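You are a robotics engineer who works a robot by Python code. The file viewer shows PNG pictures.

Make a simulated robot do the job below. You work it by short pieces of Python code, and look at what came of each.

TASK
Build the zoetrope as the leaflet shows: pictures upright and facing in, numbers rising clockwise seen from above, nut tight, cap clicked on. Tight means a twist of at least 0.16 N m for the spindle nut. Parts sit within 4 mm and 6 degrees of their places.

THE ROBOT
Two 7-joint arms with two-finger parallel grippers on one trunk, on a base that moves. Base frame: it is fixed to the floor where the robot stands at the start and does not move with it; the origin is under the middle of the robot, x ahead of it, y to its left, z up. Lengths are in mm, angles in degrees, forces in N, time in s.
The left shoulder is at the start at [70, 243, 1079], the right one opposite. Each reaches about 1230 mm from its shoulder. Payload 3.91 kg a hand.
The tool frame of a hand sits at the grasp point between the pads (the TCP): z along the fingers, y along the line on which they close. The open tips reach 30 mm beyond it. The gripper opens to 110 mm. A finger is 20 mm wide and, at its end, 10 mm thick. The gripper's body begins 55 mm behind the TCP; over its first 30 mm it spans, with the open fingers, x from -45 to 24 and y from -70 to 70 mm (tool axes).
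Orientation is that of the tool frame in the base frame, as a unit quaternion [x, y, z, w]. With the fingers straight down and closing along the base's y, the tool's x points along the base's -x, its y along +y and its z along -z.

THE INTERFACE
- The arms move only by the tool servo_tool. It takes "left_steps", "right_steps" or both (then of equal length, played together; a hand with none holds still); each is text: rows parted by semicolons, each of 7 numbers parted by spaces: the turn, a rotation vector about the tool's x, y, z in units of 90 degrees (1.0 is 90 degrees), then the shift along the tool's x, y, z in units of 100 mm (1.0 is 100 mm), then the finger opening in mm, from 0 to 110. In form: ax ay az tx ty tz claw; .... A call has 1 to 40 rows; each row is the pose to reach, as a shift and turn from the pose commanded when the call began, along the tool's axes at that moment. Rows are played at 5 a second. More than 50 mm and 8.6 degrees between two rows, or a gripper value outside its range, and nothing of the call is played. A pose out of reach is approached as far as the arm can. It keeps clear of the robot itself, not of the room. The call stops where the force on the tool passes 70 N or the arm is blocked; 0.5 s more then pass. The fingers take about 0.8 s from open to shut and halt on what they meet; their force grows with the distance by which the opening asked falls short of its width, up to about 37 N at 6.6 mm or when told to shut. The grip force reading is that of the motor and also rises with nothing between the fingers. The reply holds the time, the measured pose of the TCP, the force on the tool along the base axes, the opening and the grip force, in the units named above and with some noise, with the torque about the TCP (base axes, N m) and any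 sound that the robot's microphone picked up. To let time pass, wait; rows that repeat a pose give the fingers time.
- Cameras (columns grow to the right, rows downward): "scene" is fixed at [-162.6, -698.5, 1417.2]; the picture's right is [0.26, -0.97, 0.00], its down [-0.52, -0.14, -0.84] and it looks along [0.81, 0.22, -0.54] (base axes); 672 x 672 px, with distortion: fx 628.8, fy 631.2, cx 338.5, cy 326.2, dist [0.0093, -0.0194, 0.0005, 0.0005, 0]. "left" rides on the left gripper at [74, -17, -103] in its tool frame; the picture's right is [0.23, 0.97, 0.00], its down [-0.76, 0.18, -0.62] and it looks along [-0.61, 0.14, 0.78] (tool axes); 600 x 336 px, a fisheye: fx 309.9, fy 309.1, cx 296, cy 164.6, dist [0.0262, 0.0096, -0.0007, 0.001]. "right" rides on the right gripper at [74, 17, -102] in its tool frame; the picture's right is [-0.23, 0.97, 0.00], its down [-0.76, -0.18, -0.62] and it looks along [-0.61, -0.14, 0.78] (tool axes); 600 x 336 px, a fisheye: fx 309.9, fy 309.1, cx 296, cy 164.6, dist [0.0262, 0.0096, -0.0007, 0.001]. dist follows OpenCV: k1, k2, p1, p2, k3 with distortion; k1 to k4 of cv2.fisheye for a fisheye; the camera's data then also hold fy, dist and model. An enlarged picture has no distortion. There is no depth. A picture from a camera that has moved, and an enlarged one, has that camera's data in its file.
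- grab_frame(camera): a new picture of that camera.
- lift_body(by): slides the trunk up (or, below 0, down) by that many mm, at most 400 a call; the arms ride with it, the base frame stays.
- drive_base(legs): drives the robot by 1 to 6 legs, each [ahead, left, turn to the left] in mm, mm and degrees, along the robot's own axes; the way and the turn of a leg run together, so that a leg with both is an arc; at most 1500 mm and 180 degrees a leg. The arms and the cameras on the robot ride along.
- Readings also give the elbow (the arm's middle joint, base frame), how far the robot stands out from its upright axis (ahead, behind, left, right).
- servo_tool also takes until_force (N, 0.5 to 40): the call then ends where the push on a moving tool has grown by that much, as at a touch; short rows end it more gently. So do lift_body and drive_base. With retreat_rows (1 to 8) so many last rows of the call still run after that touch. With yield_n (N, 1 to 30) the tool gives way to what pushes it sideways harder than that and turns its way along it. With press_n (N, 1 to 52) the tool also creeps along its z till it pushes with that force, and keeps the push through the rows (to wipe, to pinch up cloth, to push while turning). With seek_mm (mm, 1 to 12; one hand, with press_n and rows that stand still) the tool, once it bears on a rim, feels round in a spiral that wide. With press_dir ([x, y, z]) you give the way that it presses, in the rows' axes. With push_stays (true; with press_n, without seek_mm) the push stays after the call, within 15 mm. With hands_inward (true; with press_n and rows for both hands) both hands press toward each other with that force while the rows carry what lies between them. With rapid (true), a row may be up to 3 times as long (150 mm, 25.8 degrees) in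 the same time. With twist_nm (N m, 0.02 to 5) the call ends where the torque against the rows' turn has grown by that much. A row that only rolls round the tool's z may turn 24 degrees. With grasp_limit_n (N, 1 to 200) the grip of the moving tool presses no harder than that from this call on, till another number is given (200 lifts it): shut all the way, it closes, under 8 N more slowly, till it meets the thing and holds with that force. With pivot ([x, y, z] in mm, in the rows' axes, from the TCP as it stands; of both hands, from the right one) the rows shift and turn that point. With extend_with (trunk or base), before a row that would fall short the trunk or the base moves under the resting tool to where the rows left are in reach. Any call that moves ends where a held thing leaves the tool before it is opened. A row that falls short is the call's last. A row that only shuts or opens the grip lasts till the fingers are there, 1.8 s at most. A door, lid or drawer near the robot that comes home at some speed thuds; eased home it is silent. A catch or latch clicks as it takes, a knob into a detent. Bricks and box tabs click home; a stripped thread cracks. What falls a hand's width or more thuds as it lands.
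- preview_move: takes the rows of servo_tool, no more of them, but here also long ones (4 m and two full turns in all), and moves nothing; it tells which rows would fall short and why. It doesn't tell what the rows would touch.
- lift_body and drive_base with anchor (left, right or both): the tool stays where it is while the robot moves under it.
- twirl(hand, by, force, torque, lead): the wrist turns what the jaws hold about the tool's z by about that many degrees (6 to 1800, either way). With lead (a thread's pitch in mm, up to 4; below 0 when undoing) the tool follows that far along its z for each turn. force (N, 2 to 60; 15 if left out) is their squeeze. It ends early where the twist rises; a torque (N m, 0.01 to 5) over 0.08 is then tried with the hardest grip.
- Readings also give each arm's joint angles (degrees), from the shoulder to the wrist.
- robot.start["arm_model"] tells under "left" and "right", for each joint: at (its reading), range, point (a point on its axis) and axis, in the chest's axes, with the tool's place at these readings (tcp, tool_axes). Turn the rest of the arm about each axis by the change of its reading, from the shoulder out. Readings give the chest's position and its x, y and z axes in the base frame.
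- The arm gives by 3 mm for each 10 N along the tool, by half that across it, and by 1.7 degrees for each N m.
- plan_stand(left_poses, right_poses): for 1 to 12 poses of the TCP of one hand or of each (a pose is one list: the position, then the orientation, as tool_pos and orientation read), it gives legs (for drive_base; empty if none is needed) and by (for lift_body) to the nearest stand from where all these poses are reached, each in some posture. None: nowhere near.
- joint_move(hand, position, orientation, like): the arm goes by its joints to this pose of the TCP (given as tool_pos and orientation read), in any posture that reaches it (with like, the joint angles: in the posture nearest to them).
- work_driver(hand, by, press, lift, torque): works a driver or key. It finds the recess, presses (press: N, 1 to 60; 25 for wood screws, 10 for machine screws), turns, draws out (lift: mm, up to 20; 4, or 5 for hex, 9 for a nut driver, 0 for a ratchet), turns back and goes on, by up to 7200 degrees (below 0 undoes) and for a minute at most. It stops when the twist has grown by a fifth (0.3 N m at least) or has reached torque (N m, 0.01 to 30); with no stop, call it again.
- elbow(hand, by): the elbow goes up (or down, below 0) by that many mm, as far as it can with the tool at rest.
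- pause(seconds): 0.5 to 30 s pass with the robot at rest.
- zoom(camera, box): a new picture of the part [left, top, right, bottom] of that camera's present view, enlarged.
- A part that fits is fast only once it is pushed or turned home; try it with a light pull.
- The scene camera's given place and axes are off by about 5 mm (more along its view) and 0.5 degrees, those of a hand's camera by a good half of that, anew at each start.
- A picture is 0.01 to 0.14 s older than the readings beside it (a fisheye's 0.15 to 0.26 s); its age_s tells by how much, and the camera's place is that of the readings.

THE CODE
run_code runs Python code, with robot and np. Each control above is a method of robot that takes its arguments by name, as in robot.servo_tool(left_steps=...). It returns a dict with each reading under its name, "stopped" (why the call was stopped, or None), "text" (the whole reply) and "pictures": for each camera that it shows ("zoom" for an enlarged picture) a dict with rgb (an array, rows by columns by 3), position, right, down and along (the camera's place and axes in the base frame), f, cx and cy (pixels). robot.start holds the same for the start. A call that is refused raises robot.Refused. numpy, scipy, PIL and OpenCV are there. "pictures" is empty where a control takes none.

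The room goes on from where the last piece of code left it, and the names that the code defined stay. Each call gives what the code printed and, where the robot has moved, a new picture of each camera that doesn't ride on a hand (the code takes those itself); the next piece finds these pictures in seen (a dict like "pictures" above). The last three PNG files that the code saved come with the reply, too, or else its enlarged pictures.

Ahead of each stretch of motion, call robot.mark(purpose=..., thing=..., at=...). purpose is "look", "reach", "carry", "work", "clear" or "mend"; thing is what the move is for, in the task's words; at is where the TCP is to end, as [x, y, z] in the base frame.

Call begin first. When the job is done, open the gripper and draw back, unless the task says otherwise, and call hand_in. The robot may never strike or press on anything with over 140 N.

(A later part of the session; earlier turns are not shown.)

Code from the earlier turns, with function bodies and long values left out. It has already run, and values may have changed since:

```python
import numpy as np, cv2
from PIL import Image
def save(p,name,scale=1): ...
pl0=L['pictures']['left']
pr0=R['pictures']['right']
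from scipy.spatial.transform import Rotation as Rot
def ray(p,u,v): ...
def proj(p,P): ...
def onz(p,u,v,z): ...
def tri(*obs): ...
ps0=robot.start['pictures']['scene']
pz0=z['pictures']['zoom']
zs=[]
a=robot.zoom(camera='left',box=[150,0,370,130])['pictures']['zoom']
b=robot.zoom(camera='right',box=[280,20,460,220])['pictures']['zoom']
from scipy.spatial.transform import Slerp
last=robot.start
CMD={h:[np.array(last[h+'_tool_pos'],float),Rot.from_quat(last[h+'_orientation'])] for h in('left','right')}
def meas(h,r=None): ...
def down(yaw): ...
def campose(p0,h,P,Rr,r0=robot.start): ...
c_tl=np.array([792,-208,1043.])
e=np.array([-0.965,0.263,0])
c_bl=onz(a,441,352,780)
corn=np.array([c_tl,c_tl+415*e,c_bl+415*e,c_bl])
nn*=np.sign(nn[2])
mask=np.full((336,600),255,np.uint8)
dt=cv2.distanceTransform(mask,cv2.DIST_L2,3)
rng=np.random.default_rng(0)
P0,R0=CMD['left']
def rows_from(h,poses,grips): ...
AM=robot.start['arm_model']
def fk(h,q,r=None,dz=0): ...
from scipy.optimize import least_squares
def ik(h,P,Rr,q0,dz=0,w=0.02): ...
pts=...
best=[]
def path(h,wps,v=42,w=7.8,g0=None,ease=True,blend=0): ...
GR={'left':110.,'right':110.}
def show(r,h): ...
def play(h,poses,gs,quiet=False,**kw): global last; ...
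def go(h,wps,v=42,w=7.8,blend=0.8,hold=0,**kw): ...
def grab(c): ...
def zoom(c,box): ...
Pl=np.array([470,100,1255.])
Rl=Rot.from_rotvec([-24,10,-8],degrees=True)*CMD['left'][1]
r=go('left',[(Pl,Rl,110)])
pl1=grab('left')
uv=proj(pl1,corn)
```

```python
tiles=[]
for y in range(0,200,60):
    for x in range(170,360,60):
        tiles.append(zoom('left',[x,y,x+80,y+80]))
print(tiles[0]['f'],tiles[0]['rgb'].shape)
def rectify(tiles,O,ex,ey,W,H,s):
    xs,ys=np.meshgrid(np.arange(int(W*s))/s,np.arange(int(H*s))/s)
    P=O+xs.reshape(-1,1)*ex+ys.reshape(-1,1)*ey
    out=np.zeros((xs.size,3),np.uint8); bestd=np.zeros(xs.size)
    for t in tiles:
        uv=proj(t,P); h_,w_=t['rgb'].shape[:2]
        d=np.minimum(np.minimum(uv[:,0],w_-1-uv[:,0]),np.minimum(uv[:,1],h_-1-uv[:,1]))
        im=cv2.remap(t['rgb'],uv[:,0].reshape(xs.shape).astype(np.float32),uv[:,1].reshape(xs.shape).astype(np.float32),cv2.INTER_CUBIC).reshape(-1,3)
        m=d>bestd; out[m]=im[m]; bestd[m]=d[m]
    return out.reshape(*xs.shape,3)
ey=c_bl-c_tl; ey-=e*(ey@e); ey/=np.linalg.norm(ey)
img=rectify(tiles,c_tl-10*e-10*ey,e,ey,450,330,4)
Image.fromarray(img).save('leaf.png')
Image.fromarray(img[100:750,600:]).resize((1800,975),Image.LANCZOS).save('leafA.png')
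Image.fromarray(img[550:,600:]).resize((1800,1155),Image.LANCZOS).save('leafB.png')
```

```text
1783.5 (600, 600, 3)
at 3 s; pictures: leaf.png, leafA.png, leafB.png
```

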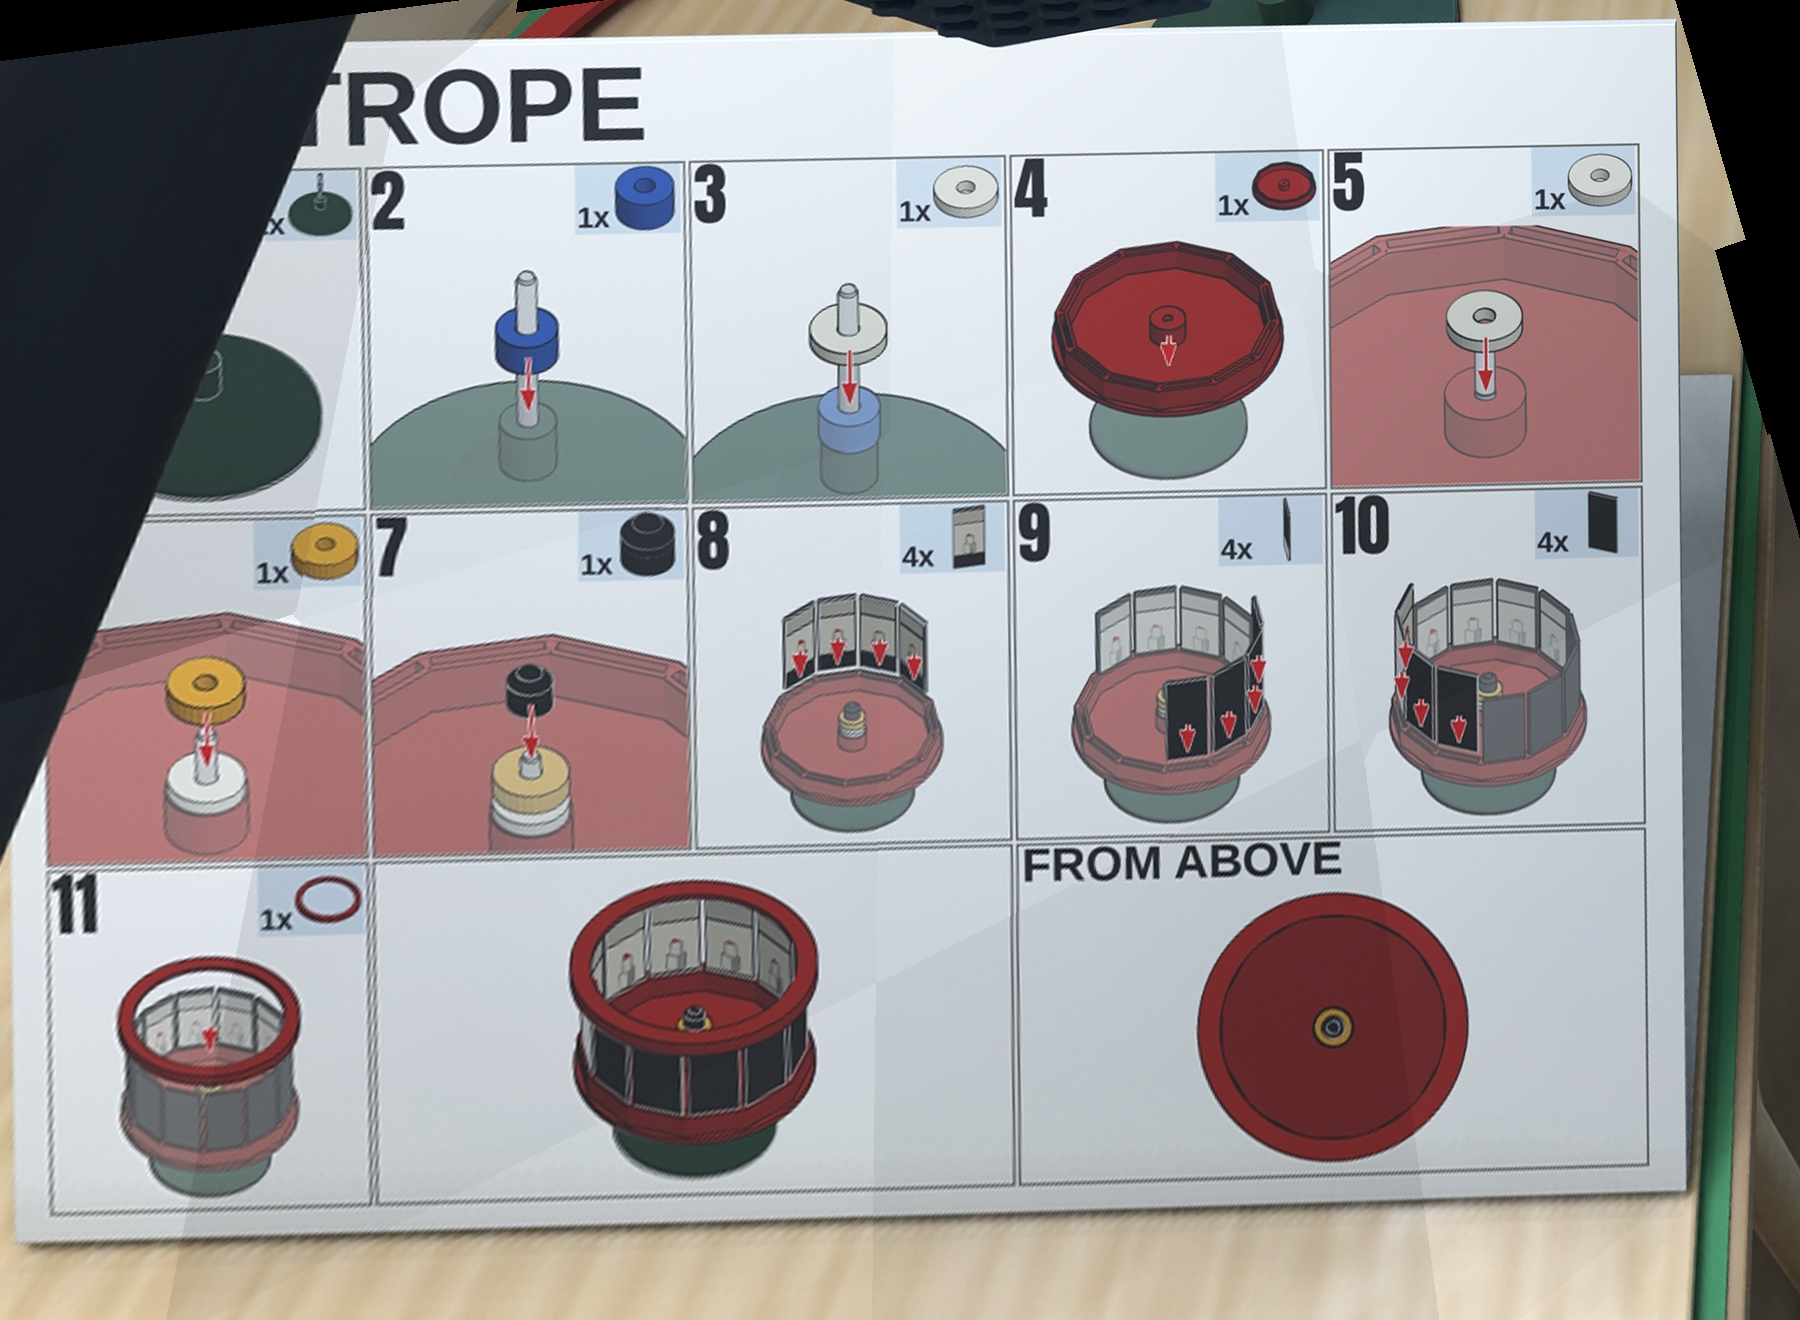

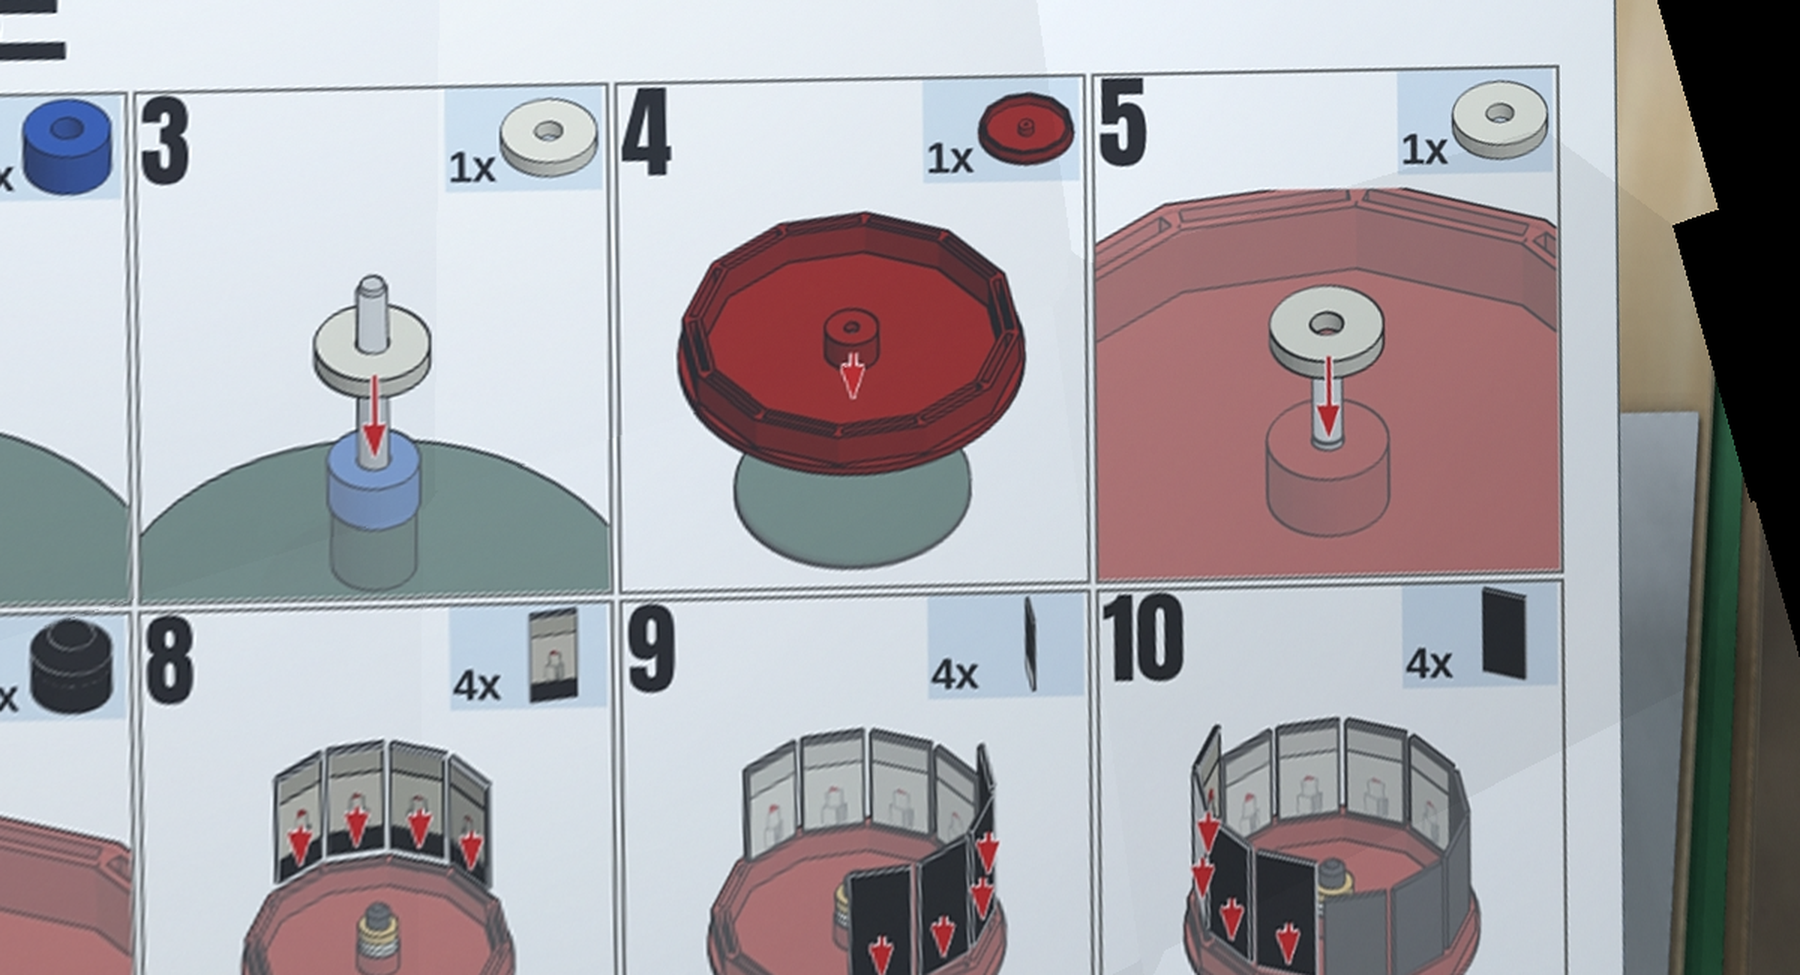

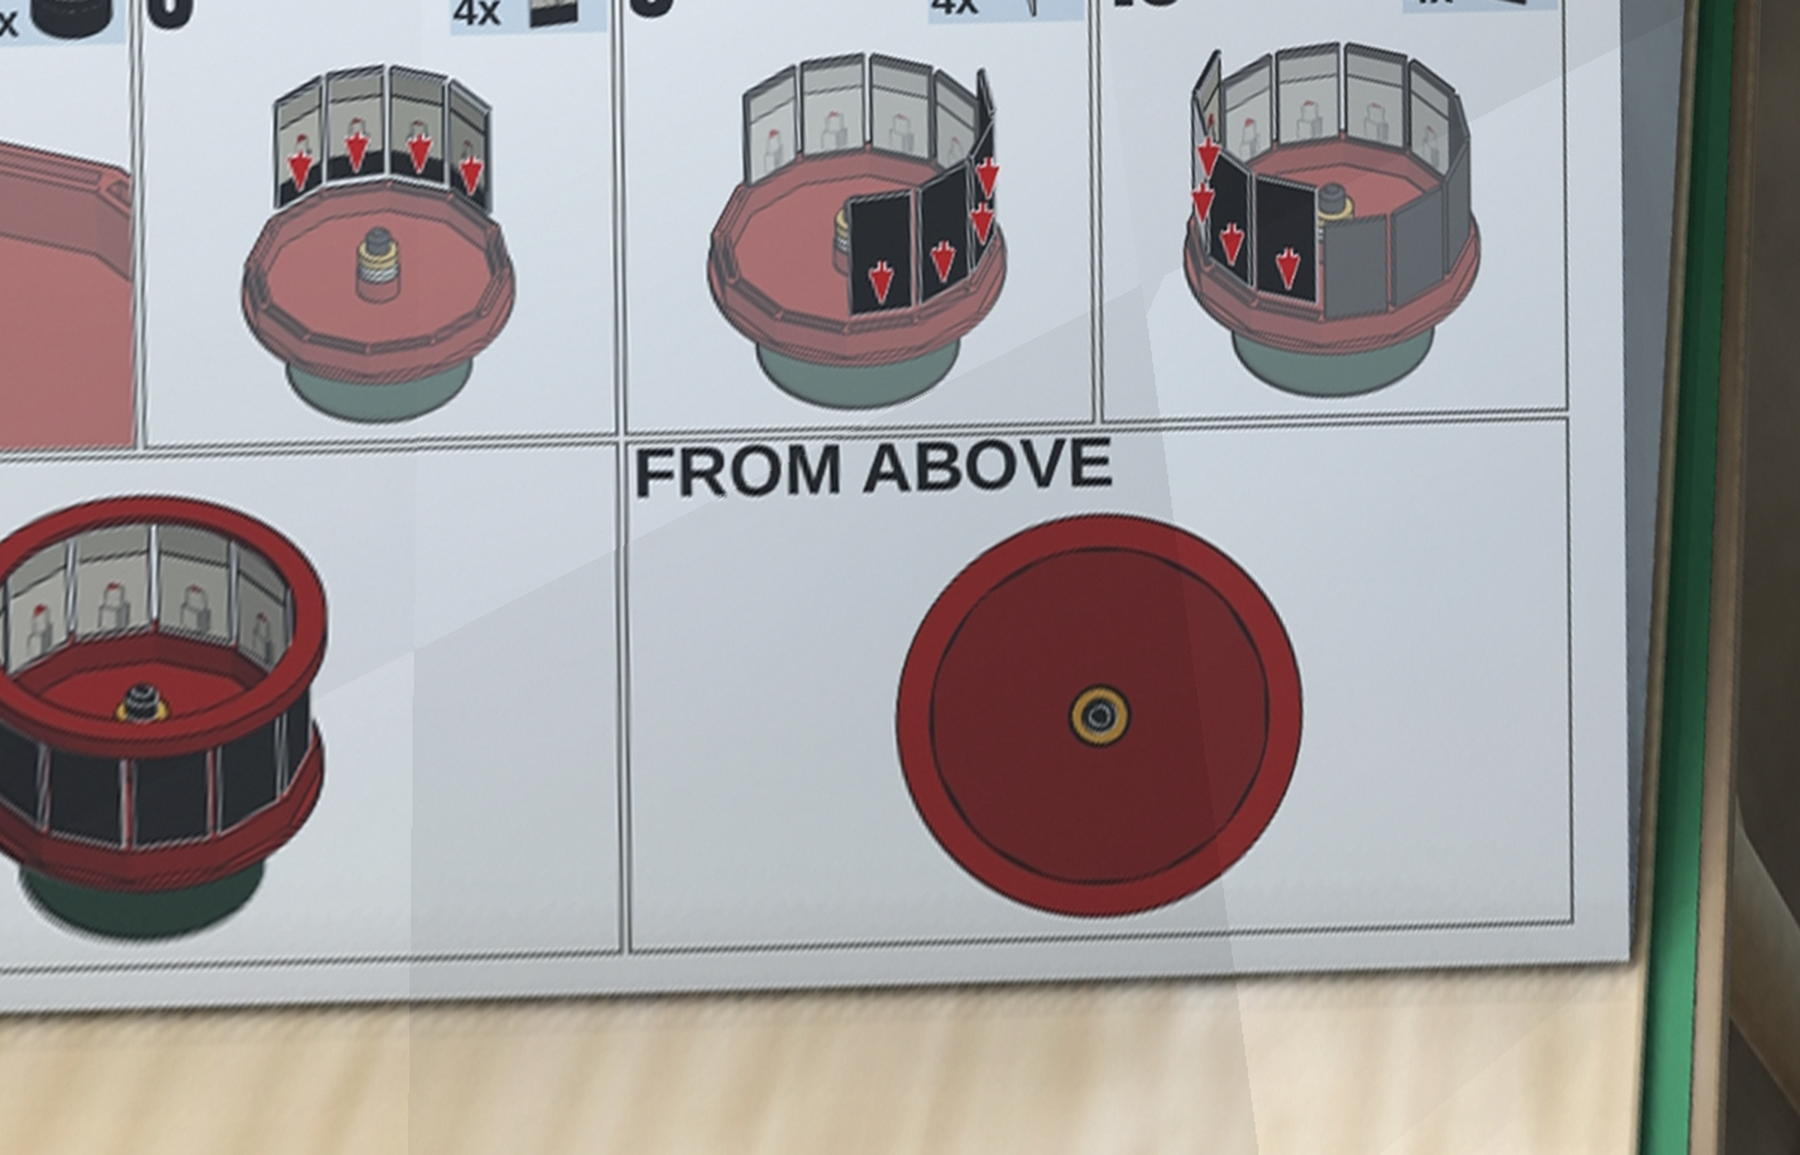

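```python
def sheet(ps,name,cols=2,size=None):
    ims=[p['rgb'] if isinstance(p,dict) else p for p in ps]
    h_=max(i.shape[0] for i in ims); w_=max(i.shape[1] for i in ims); rws=(len(ims)+cols-1)//cols
    out=np.zeros((h_*rws,w_*cols,3),np.uint8)
    for k,i in enumerate(ims): out[(k//cols)*h_:(k//cols)*h_+i.shape[0],(k%cols)*w_:(k%cols)*w_+i.shape[1]]=i
    Image.fromarray(out).save(name)
A=zoom('left',[80,0,230,150]); B=zoom('left',[250,0,400,150]); C=zoom('right',[440,0,600,160]); D=zoom('right',[440,100,600,260])
sheet([A,B,C,D],'s0.png')
E=zoom('scene',[40,380,260,600]); F=zoom('scene',[280,400,500,620])
sheet([E,F],'s1.png')
st=[]
for (x,y) in [(680,560),(1000,560),(1320,560),(520,860)]:
    cP=c_tl-10*e-10*ey+((x+160)/4)*e+((y+120)/4)*ey; u,v=proj(pl1,cP)[0]
    t=zoom('left',[u-25,v-25,u+25,v+25])
    st.append(rectify([t]+tiles,c_tl-10*e-10*ey+(x/4)*e+(y/4)*ey,e,ey,85,70,10))
sheet(st,'s2.png')
```

```text
at 3 s; pictures: s0.png, s1.png, s2.png
```

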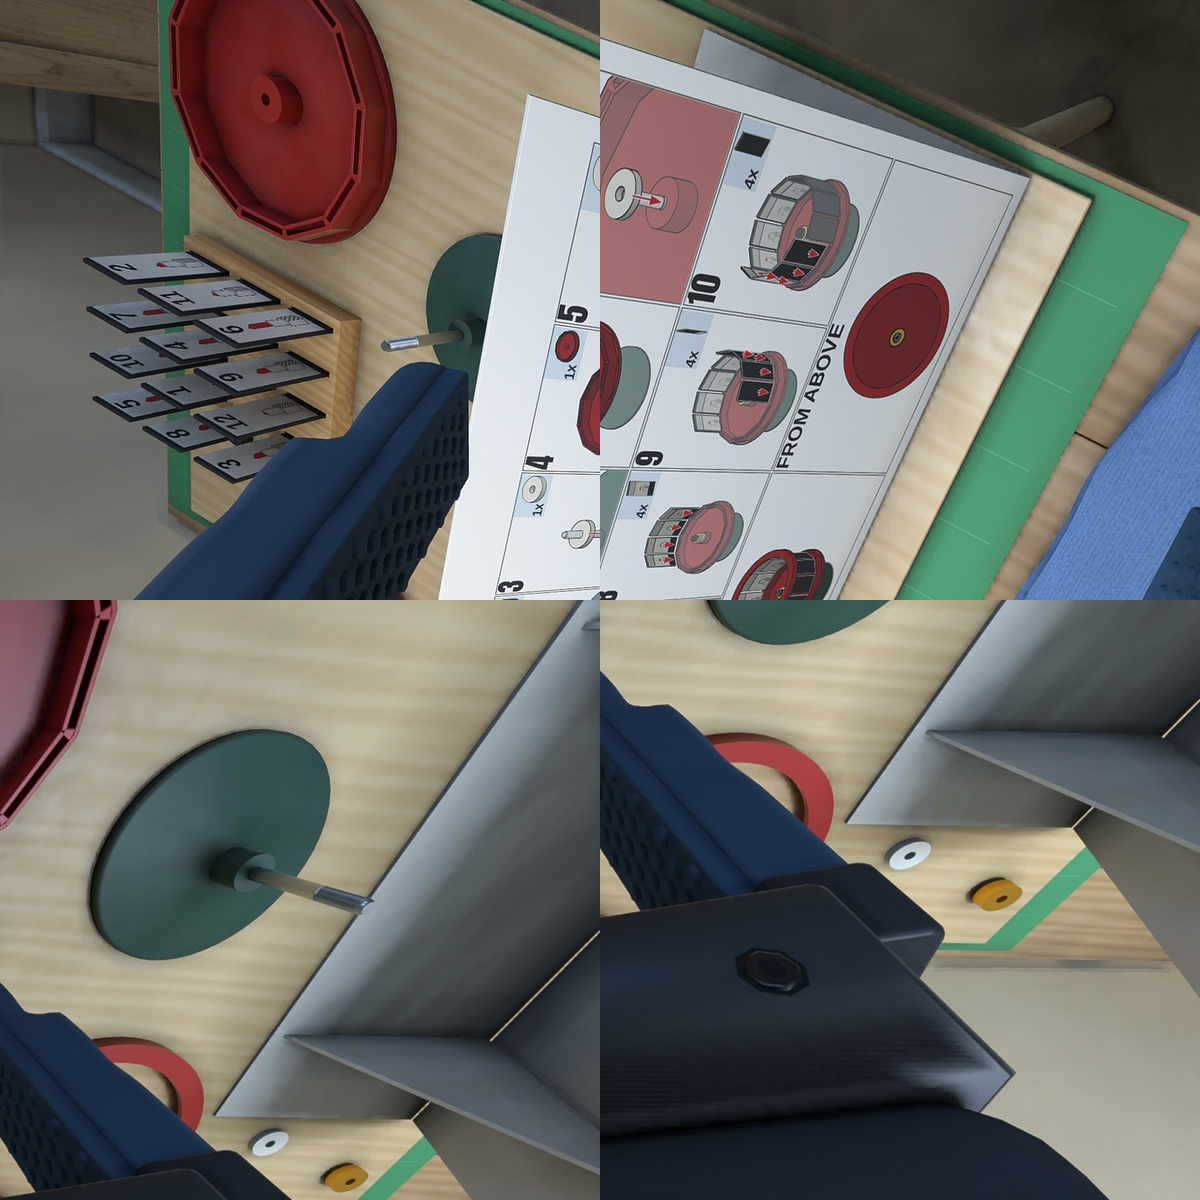

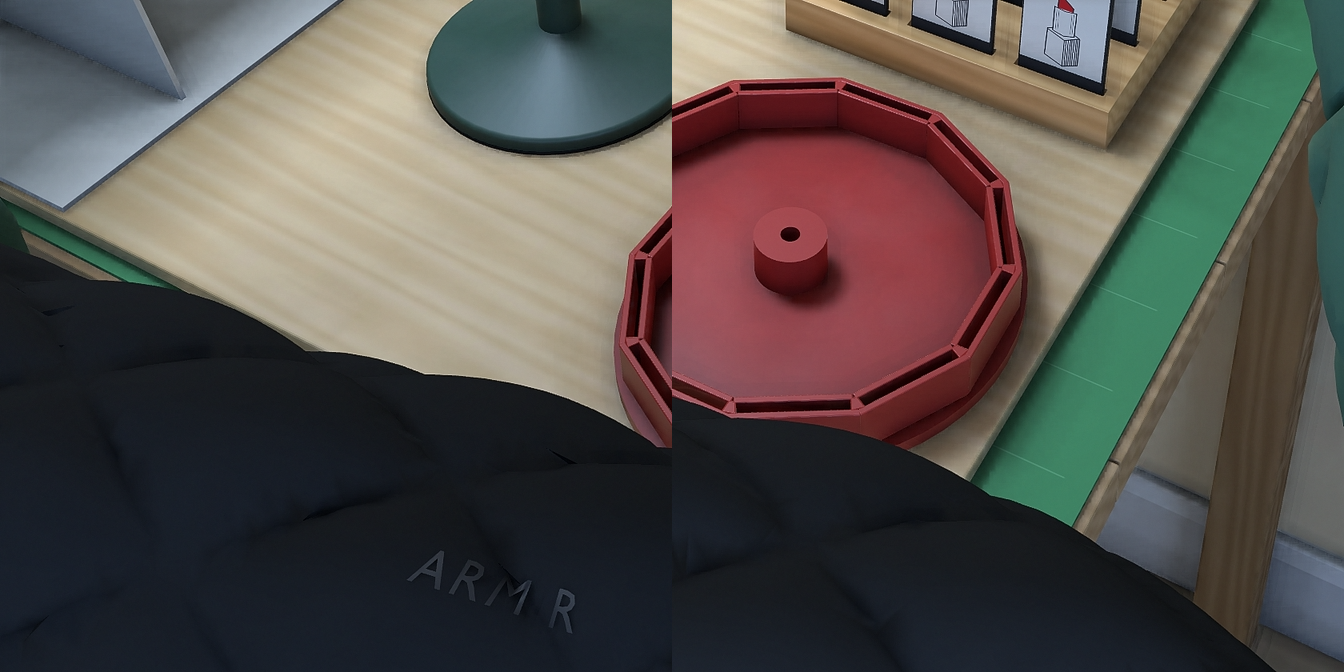

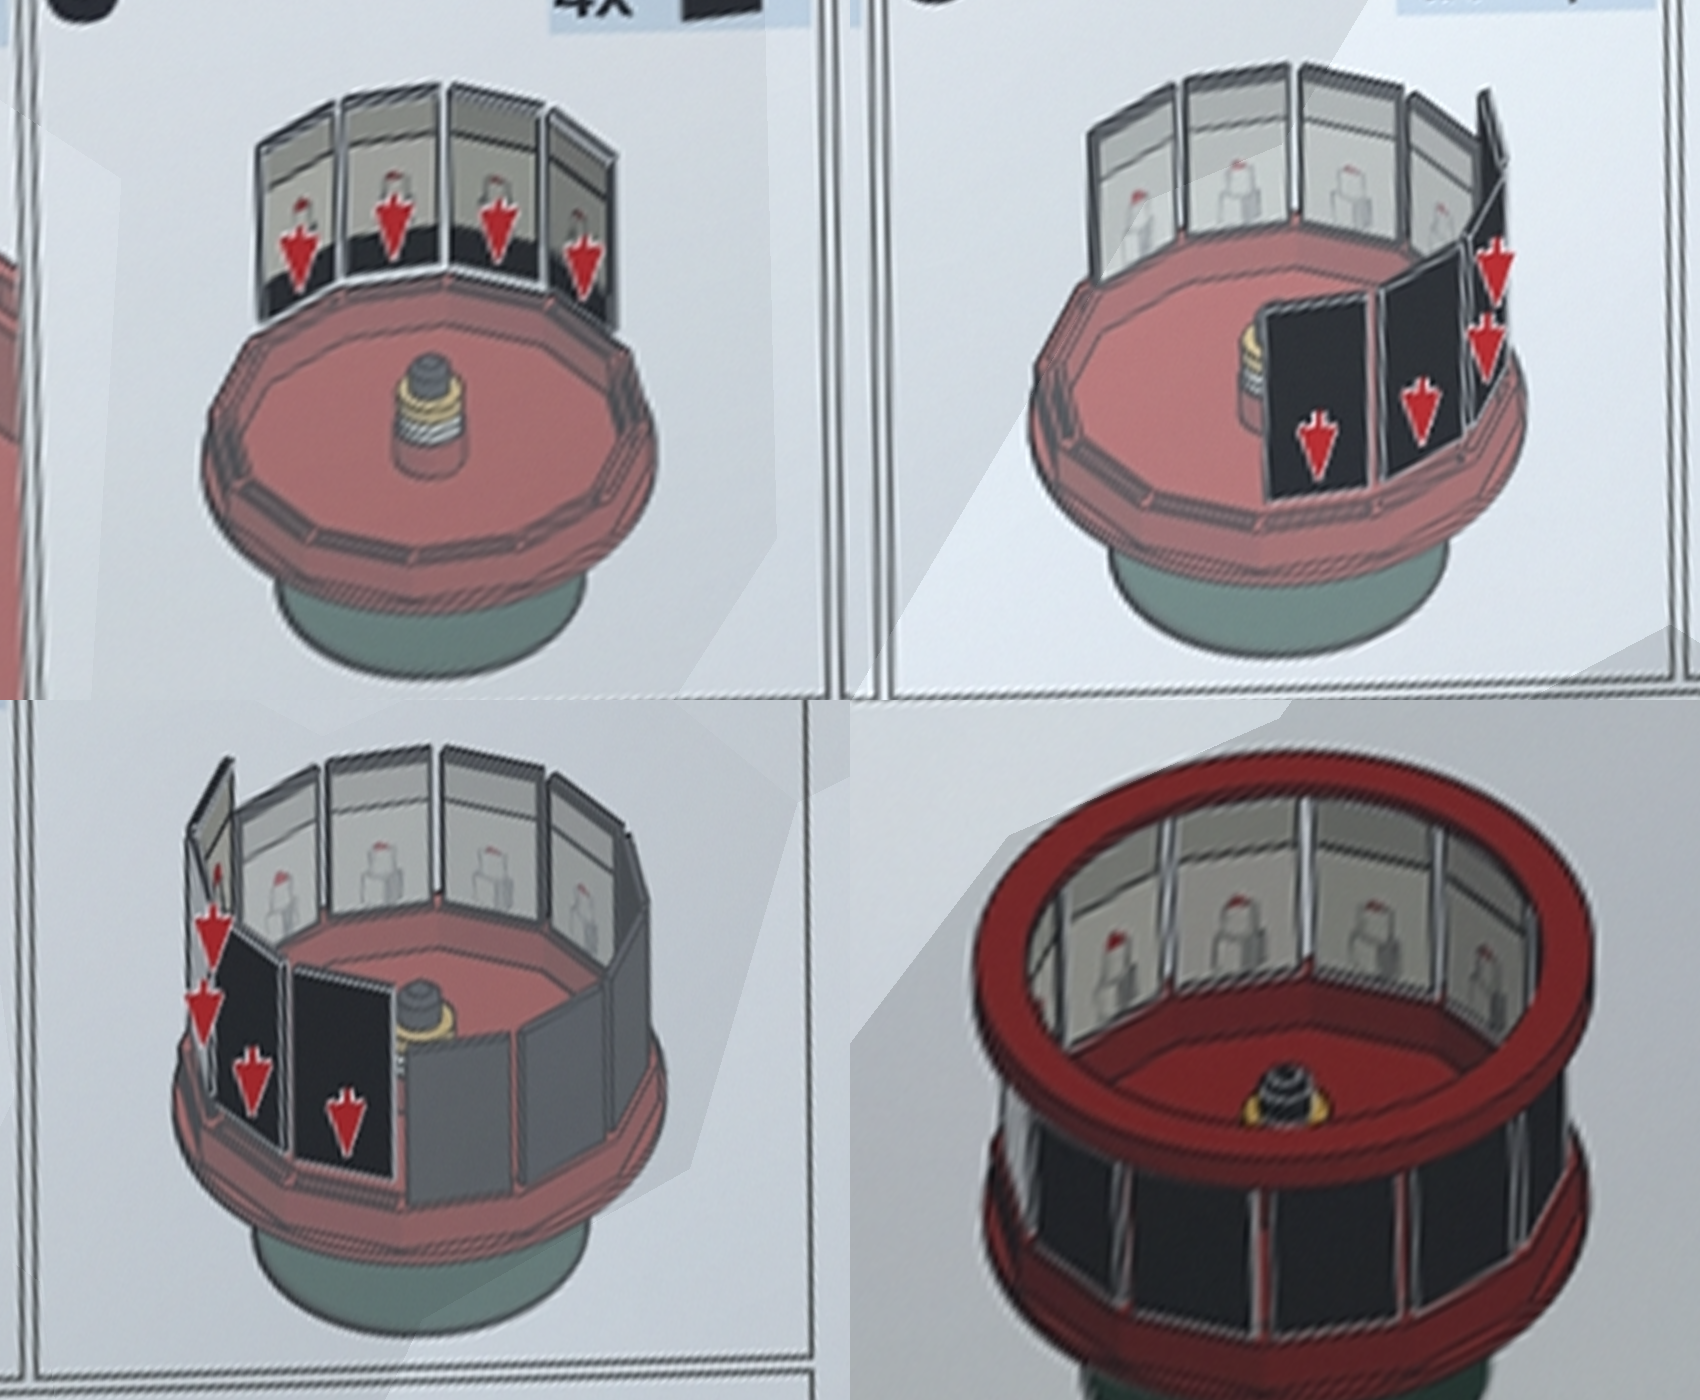

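```python
CAL={c:np.zeros(6) for c in('scene','left','right')}
def cal(p,C=None):
    d=(C or CAL)[p['cam']]
    A=np.array([p['right'],p['down'],p['along']],float).T
    U,_,Vt=np.linalg.svd(A); A=U@Vt
    q=dict(p); q['position']=np.array(p['position'],float)+A@d[:3]
    A2=A@Rot.from_rotvec(d[3:],degrees=True).as_matrix()
    q['right'],q['down'],q['along']=A2.T
    return q
def grab(c):
    p=robot.grab_frame(camera=c)['pictures'][c]; p['cam']=c; return p
def zoom(c,box):
    p=robot.zoom(camera=c,box=[int(round(x)) for x in box])['pictures']['zoom']; p['cam']=c; return p
def zoom_at(c,P,size_mm,full=None,minpx=None):
    full=full or grab(c); q=cal(full); u,v=proj(q,P)[0]; d=np.linalg.norm(np.array(P)-q['position'])
    H,W=full['rgb'].shape[:2]
    s=max(size_mm/d*full['f'],minpx or (100 if c=='scene' else 60)); s=int(min(s,H))
    x=int(np.clip(u-s/2,0,W-s)); y=int(np.clip(v-s/2,0,H-s))
    return zoom(c,[x,y,x+s,y+s])
for p,c_ in[(pl0,'left'),(pl1,'left'),(pr0,'right'),(ps0,'scene'),(pz0,'scene'),(a,'left'),(b,'right')]: p['cam']=c_
for p in zs: p['cam']='scene'
zl0=a; zr0=b
fs=grab('scene'); fr=grab('right'); fl=grab('left')
print(tri((pz0,314,486),(A,265,100)))
print(tri((pz0,113,206),(A,384,346),(C,371,308)))
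for nm,o in dict(c2r=[(zs[1],431,492),(zr0,115,252),(A,85,260)],c2l=[(zs[1],267,442),(zr0,222,252),(A,132,281)],c5r=[(zs[1],604,256),(zr0,101,476),(A,94,399)],c6=[(pz0,328,231),(A,242,345)],c3=[(zs[1],75,106),(zr0,419,479),(A,234,481)]).items(): print(nm,tri(*o))
zd=zoom_at('scene',[395,-560,800],230,fs); zd2=zoom('scene',[300,420,400,520]); zd3=zoom('scene',[240,440,340,540]); zr=zoom('scene',[240,265,365,390])
sheet([zd,zd2,zd3,zr],'s0.png')
```

```text
(array([ 407.3, -523.8,  803.4]), [5.6, 5.6])
(array([ 546.1, -328.3,  901.4]), [4.3, 4.2, 3.6])
c2r (array([ 538. , -643.8,  888. ]), [5.0, 4.8, 4.1])
c2l (array([ 548.8, -600.7,  884.9]), [4.6, 5.0, 1.9])
c5r (array([ 655.3, -674.2,  887.5]), [4.8, 4.9, 3.9])
c6 (array([ 576.8, -484.1,  887.7]), [2.3, 2.3])
c3 (array([ 693.3, -518.2,  887.5]), [4.9, 4.6, 2.9])
at 3 s; pictures: s0.png
```

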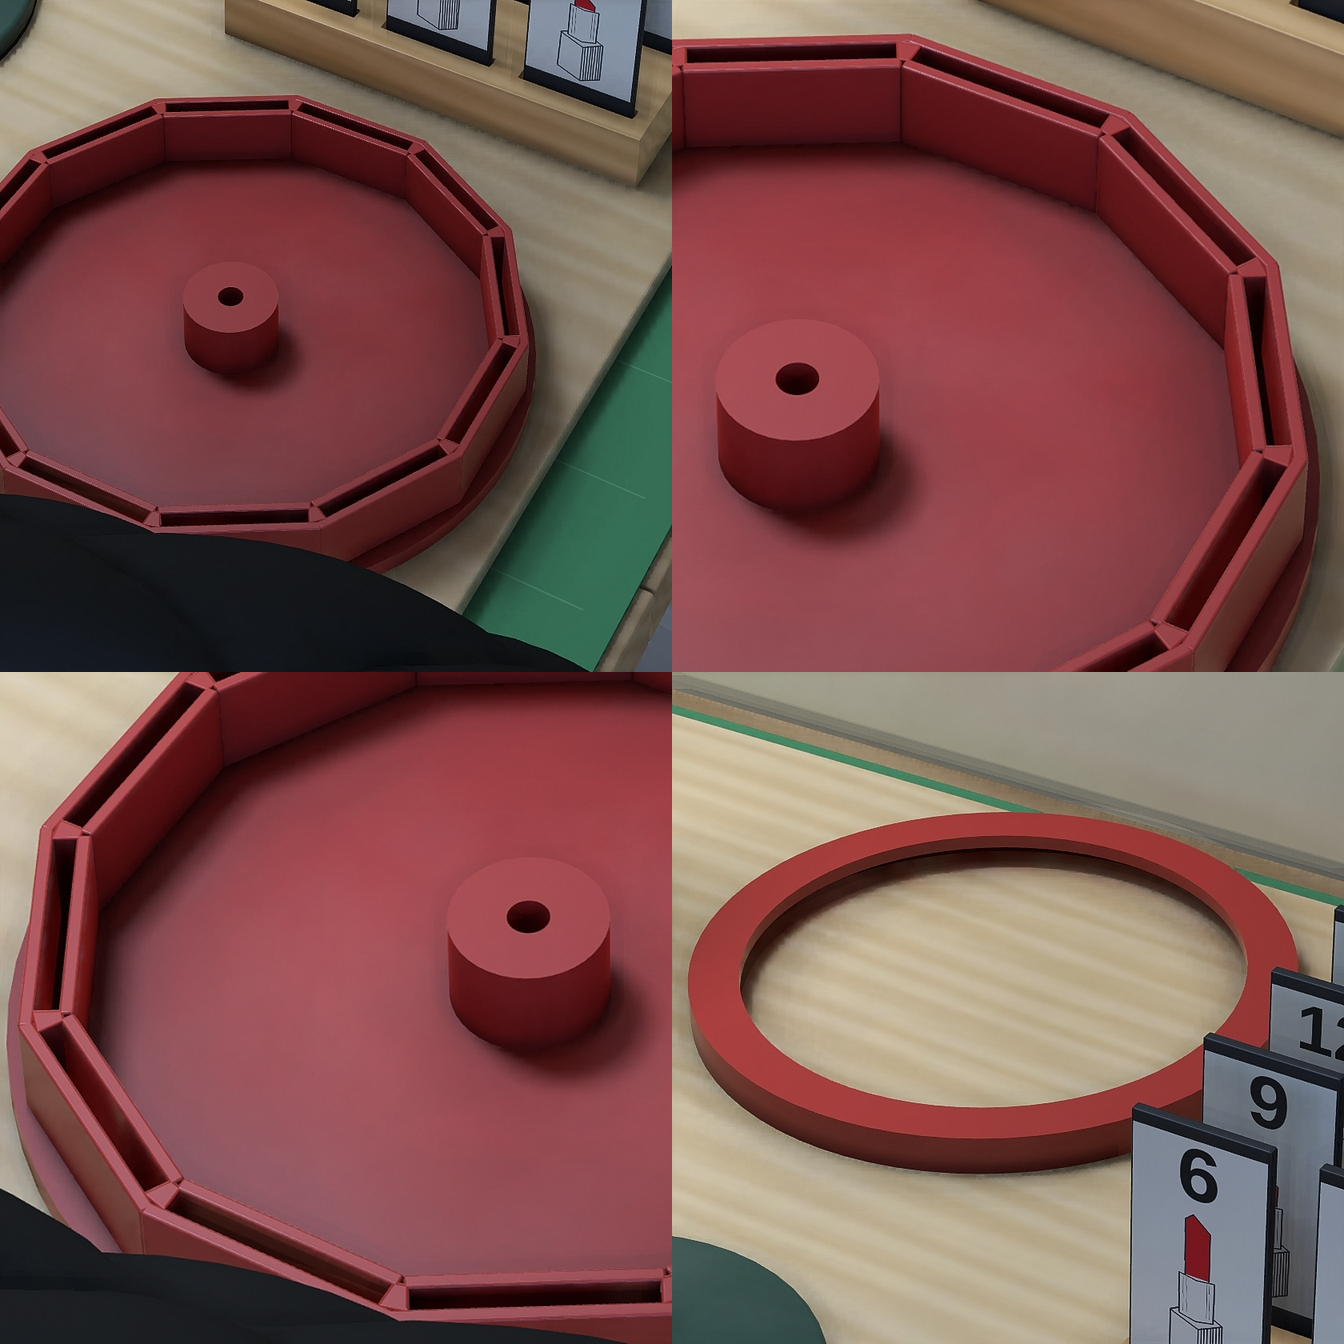

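```python
g=[grab('right') for i in range(8)]
print(np.array([x['position'] for x in g]).std(0), np.degrees(np.array([x['along'] for x in g]).std(0)))
print(np.array([x['position'] for x in g])); 
np.set_printoptions(precision=4); print(np.array([x['along'] for x in g])); np.set_printoptions(precision=2)
from scipy.ndimage import map_coordinates, gaussian_filter
def rays(p,uv):
    uv=np.atleast_2d(np.array(uv,float)); f=p['f']; fy=p.get('fy',f)
    K=np.array([[f,0,p['cx']],[0,fy,p['cy']],[0,0,1.]]); m=p.get('model')
    if m=='fisheye': xy=cv2.fisheye.undistortPoints(uv[:,None],K,np.array(p['dist'],float))[:,0]
    elif m=='radial': xy=cv2.undistortPoints(uv[:,None],K,np.array(p['dist'],float))[:,0]
    else: xy=(uv-[p['cx'],p['cy']])/[f,fy]
    d=xy[:,:1]*p['right']+xy[:,1:]*p['down']+p['along']
    return d/np.linalg.norm(d,axis=1,keepdims=True)
def circ(c,r,n=72,a0=0,a1=360):
    t=np.radians(np.linspace(a0,a1,n,endpoint=False)); return np.c_[c[0]+r*np.cos(t),c[1]+r*np.sin(t),np.full(n,float(c[2]))]
def draw(p,curves=(),pts=(),col=(0,255,0),C=None,raw=False):
    im=np.ascontiguousarray(p['rgb'].copy()); q=p if raw else cal(p,C)
    for cu in curves:
        for u,v in proj(q,cu):
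            if abs(u)<5000 and abs(v)<5000: cv2.circle(im,(int(round(u*8)),int(round(v*8))),7,col,-1,cv2.LINE_AA,3)
    for u,v in pts: cv2.circle(im,(int(round(u*8)),int(round(v*8))),7,(255,0,255),-1,cv2.LINE_AA,3)
    return im
# quick point bundle
PO={ 'nut':[(zs[0],157,165),(zl0,362,434),(D,402,299)],
     'w1':[(zs[0],360,343),(D,310,255)],
     'blue':[(zs[1],219,174),(zr0,333,525),(pl0,37,29.5)],
     'w2':[(zr0,208,523),(pl0,4.5,19.8)],
     'sp':[(zs[2],319,78),(A,384,346),(C,371,308)],
     'hub':[(zd2,125,378),(A,265,100)],
     'c2r':[(zs[1],430,492),(zr0,115,252),(A,85,259)],'c2l':[(zs[1],267,442),(zr0,222,253),(A,132,281)],'c5r':[(zs[1],603,256),(zr0,101,476),(A,94,399)],'c6':[(pz0,329,231),(A,242,345)],'c3':[(zs[1],76,106),(zr0,419,479),(A,234,481)],
     'bc':[(zs[0],190,73),(zl0,384,526),(D,386,343)],'gc':[(zs[0],114,40),(zl0,428,559),(D,414,350)],'eb':[(zs[0],506,473),(D,246,223)]}
def ba0(PO):
    names=list(PO); X0=np.array([tri(*PO[k])[0] for k in names])
    def f(x):
        Cc={'scene':x[:6],'left':x[6:12],'right':x[12:18]}; X=x[18:].reshape(-1,3); res=[x[:6]/[4,4,6,.4,.4,.4],x[6:12]/[2.5,2.5,2.5,.25,.25,.25],x[12:18]/[2.5,2.5,2.5,.25,.25,.25]]
        for k,P in zip(names,X):
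            for p,u,v in PO[k]:
                o,d=ray(cal(p,Cc),u,v); w=P-o; res.append((w-d*(w@d))/0.8)
        return np.concatenate(res)
    s=least_squares(f,np.r_[np.zeros(18),X0.ravel()],loss='soft_l1')
    print(s.x[:18].reshape(3,6),np.sqrt(np.mean(s.fun[18:]**2)))
    return {'scene':s.x[:6],'left':s.x[6:12],'right':s.x[12:18]},dict(zip(names,s.x[18:].reshape(-1,3)))
CAL,X=ba0(PO)
for k in X: print(k,X[k],tri(*[(cal(p),u,v) for p,u,v in PO[k]])[1])
```

```text
[0. 0. 0.] [0. 0. 0.]
[[ 393.4 -633.4 1189.7]
 [ 393.4 -633.4 1189.7]
 [ 393.4 -633.4 1189.7]
 [ 393.4 -633.4 1189.7]
 [ 393.4 -633.4 1189.7]
 [ 393.4 -633.4 1189.7]
 [ 393.4 -633.4 1189.7]
 [ 393.4 -633.4 1189.7]]
[[ 0.6047 -0.1387 -0.7843]
 [ 0.6047 -0.1387 -0.7843]
 [ 0.6047 -0.1387 -0.7843]
 [ 0.6047 -0.1387 -0.7843]
 [ 0.6047 -0.1387 -0.7843]
 [ 0.6047 -0.1387 -0.7843]
 [ 0.6047 -0.1387 -0.7843]
 [ 0.6047 -0.1387 -0.7843]]
Traceback (most recent call last):
  File "code10", line 43, in <module>
    CAL,X=ba0(PO)
          ~~~^^^^
  File "code10", line 40, in ba0
    s=least_squares(f,np.r_[np.zeros(18),X0.ravel()],loss='soft_l1')
  File "code10", line 38, in f
    o,d=ray(cal(p,Cc),u,v); w=P-o; res.append((w-d*(w@d))/0.8)
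            ~~~^^^^^^
  File "code9", line 3, in cal
    d=(C or CAL)[p['cam']]
                 ~^^^^^^^
KeyError: 'cam'
at 3 s; pictures: none, as the robot has not moved
```

```python
A['cam']='left';B['cam']='left';C['cam']='right';D['cam']='right'
zA,zC,zD=A,C,D
CAL,X=ba0(PO)
for k in X: print(k,X[k],tri(*[(cal(p),u,v) for p,u,v in PO[k]])[1])
```

```text
[[ 5.72 -3.01  7.91 -0.38 -0.03 -0.15]
 [-0.21  0.17 -2.19  0.52  0.1   0.15]
 [ 3.18 -2.07  0.51  0.05  0.07 -0.13]] 0.5440179104201437
nut [ 895.47 -102.61  786.69] [0.7, 0.5, 0.3]
w1 [ 830.51 -191.9   778.89] [0.4, 0.4]
blue [ 819.39 -539.13  784.09] [1.4, 0.2, 1.2]
w2 [ 804.01 -624.62  778.09] [0.4, 0.4]
sp [ 541.76 -331.99  901.19] [0.7, 1.0, 0.9]
hub [ 401.8  -528.39  803.51] [1.1, 1.1]
c2r [ 532.45 -643.92  889.29] [0.3, 0.4, 0.2]
c2l [ 544.39 -601.46  885.81] [1.3, 0.9, 2.0]
c5r [ 649.04 -673.71  888.22] [0.8, 0.1, 0.9]
c6 [ 572.23 -490.18  885.18] [0.7, 0.7]
c3 [ 687.24 -519.74  887.49] [0.3, 0.1, 0.3]
bc [975.16 -71.73 772.04] [0.2, 0.3, 0.4]
gc [1003.42  -30.61  764.31] [0.9, 0.5, 0.6]
eb [ 784.38 -252.65  775.88] [0.2, 0.2]
at 3 s; pictures: none, as the robot has not moved
```

```python
robot.mark(purpose='reach',thing='blue spacer',at=[819,-539,805])
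wps=[([760,-556,990],down(0),60),([819,-539,880],down(0),44)]
po,gs=path('right',wps,blend=1.5)
print(robot.preview_move(right_steps=rows_from('right',po,gs))['text'])
r=play('right',po,gs); print(r['right_joint angles'],r['right_elbow'])
f1=grab('right'); save(f1,'r1.png',2)
z1b=zoom_at('right',X['blue'],60,f1); z1w=zoom_at('right',X['w2'],60,f1)
sheet([z1b,z1w],'s0.png')
```

```text
every row is in reach
right t 7.7 pos [ 817.9 -539.6  882.8] err [-1.1 -0.6  2.8] rot err [-0.23  0.11  0.  ] F [0.4, -0.6, -0.2] T [-0.01, 0.0, -0.03] w 43.9 gf 0.0 stop None
[-54.9, 125.0, 37.8, 88.7, 110.7, -69.2, 20.9] [355.0, -674.0, 1242.4]
at 8 s; pictures: scene, r1.png, s0.png
```

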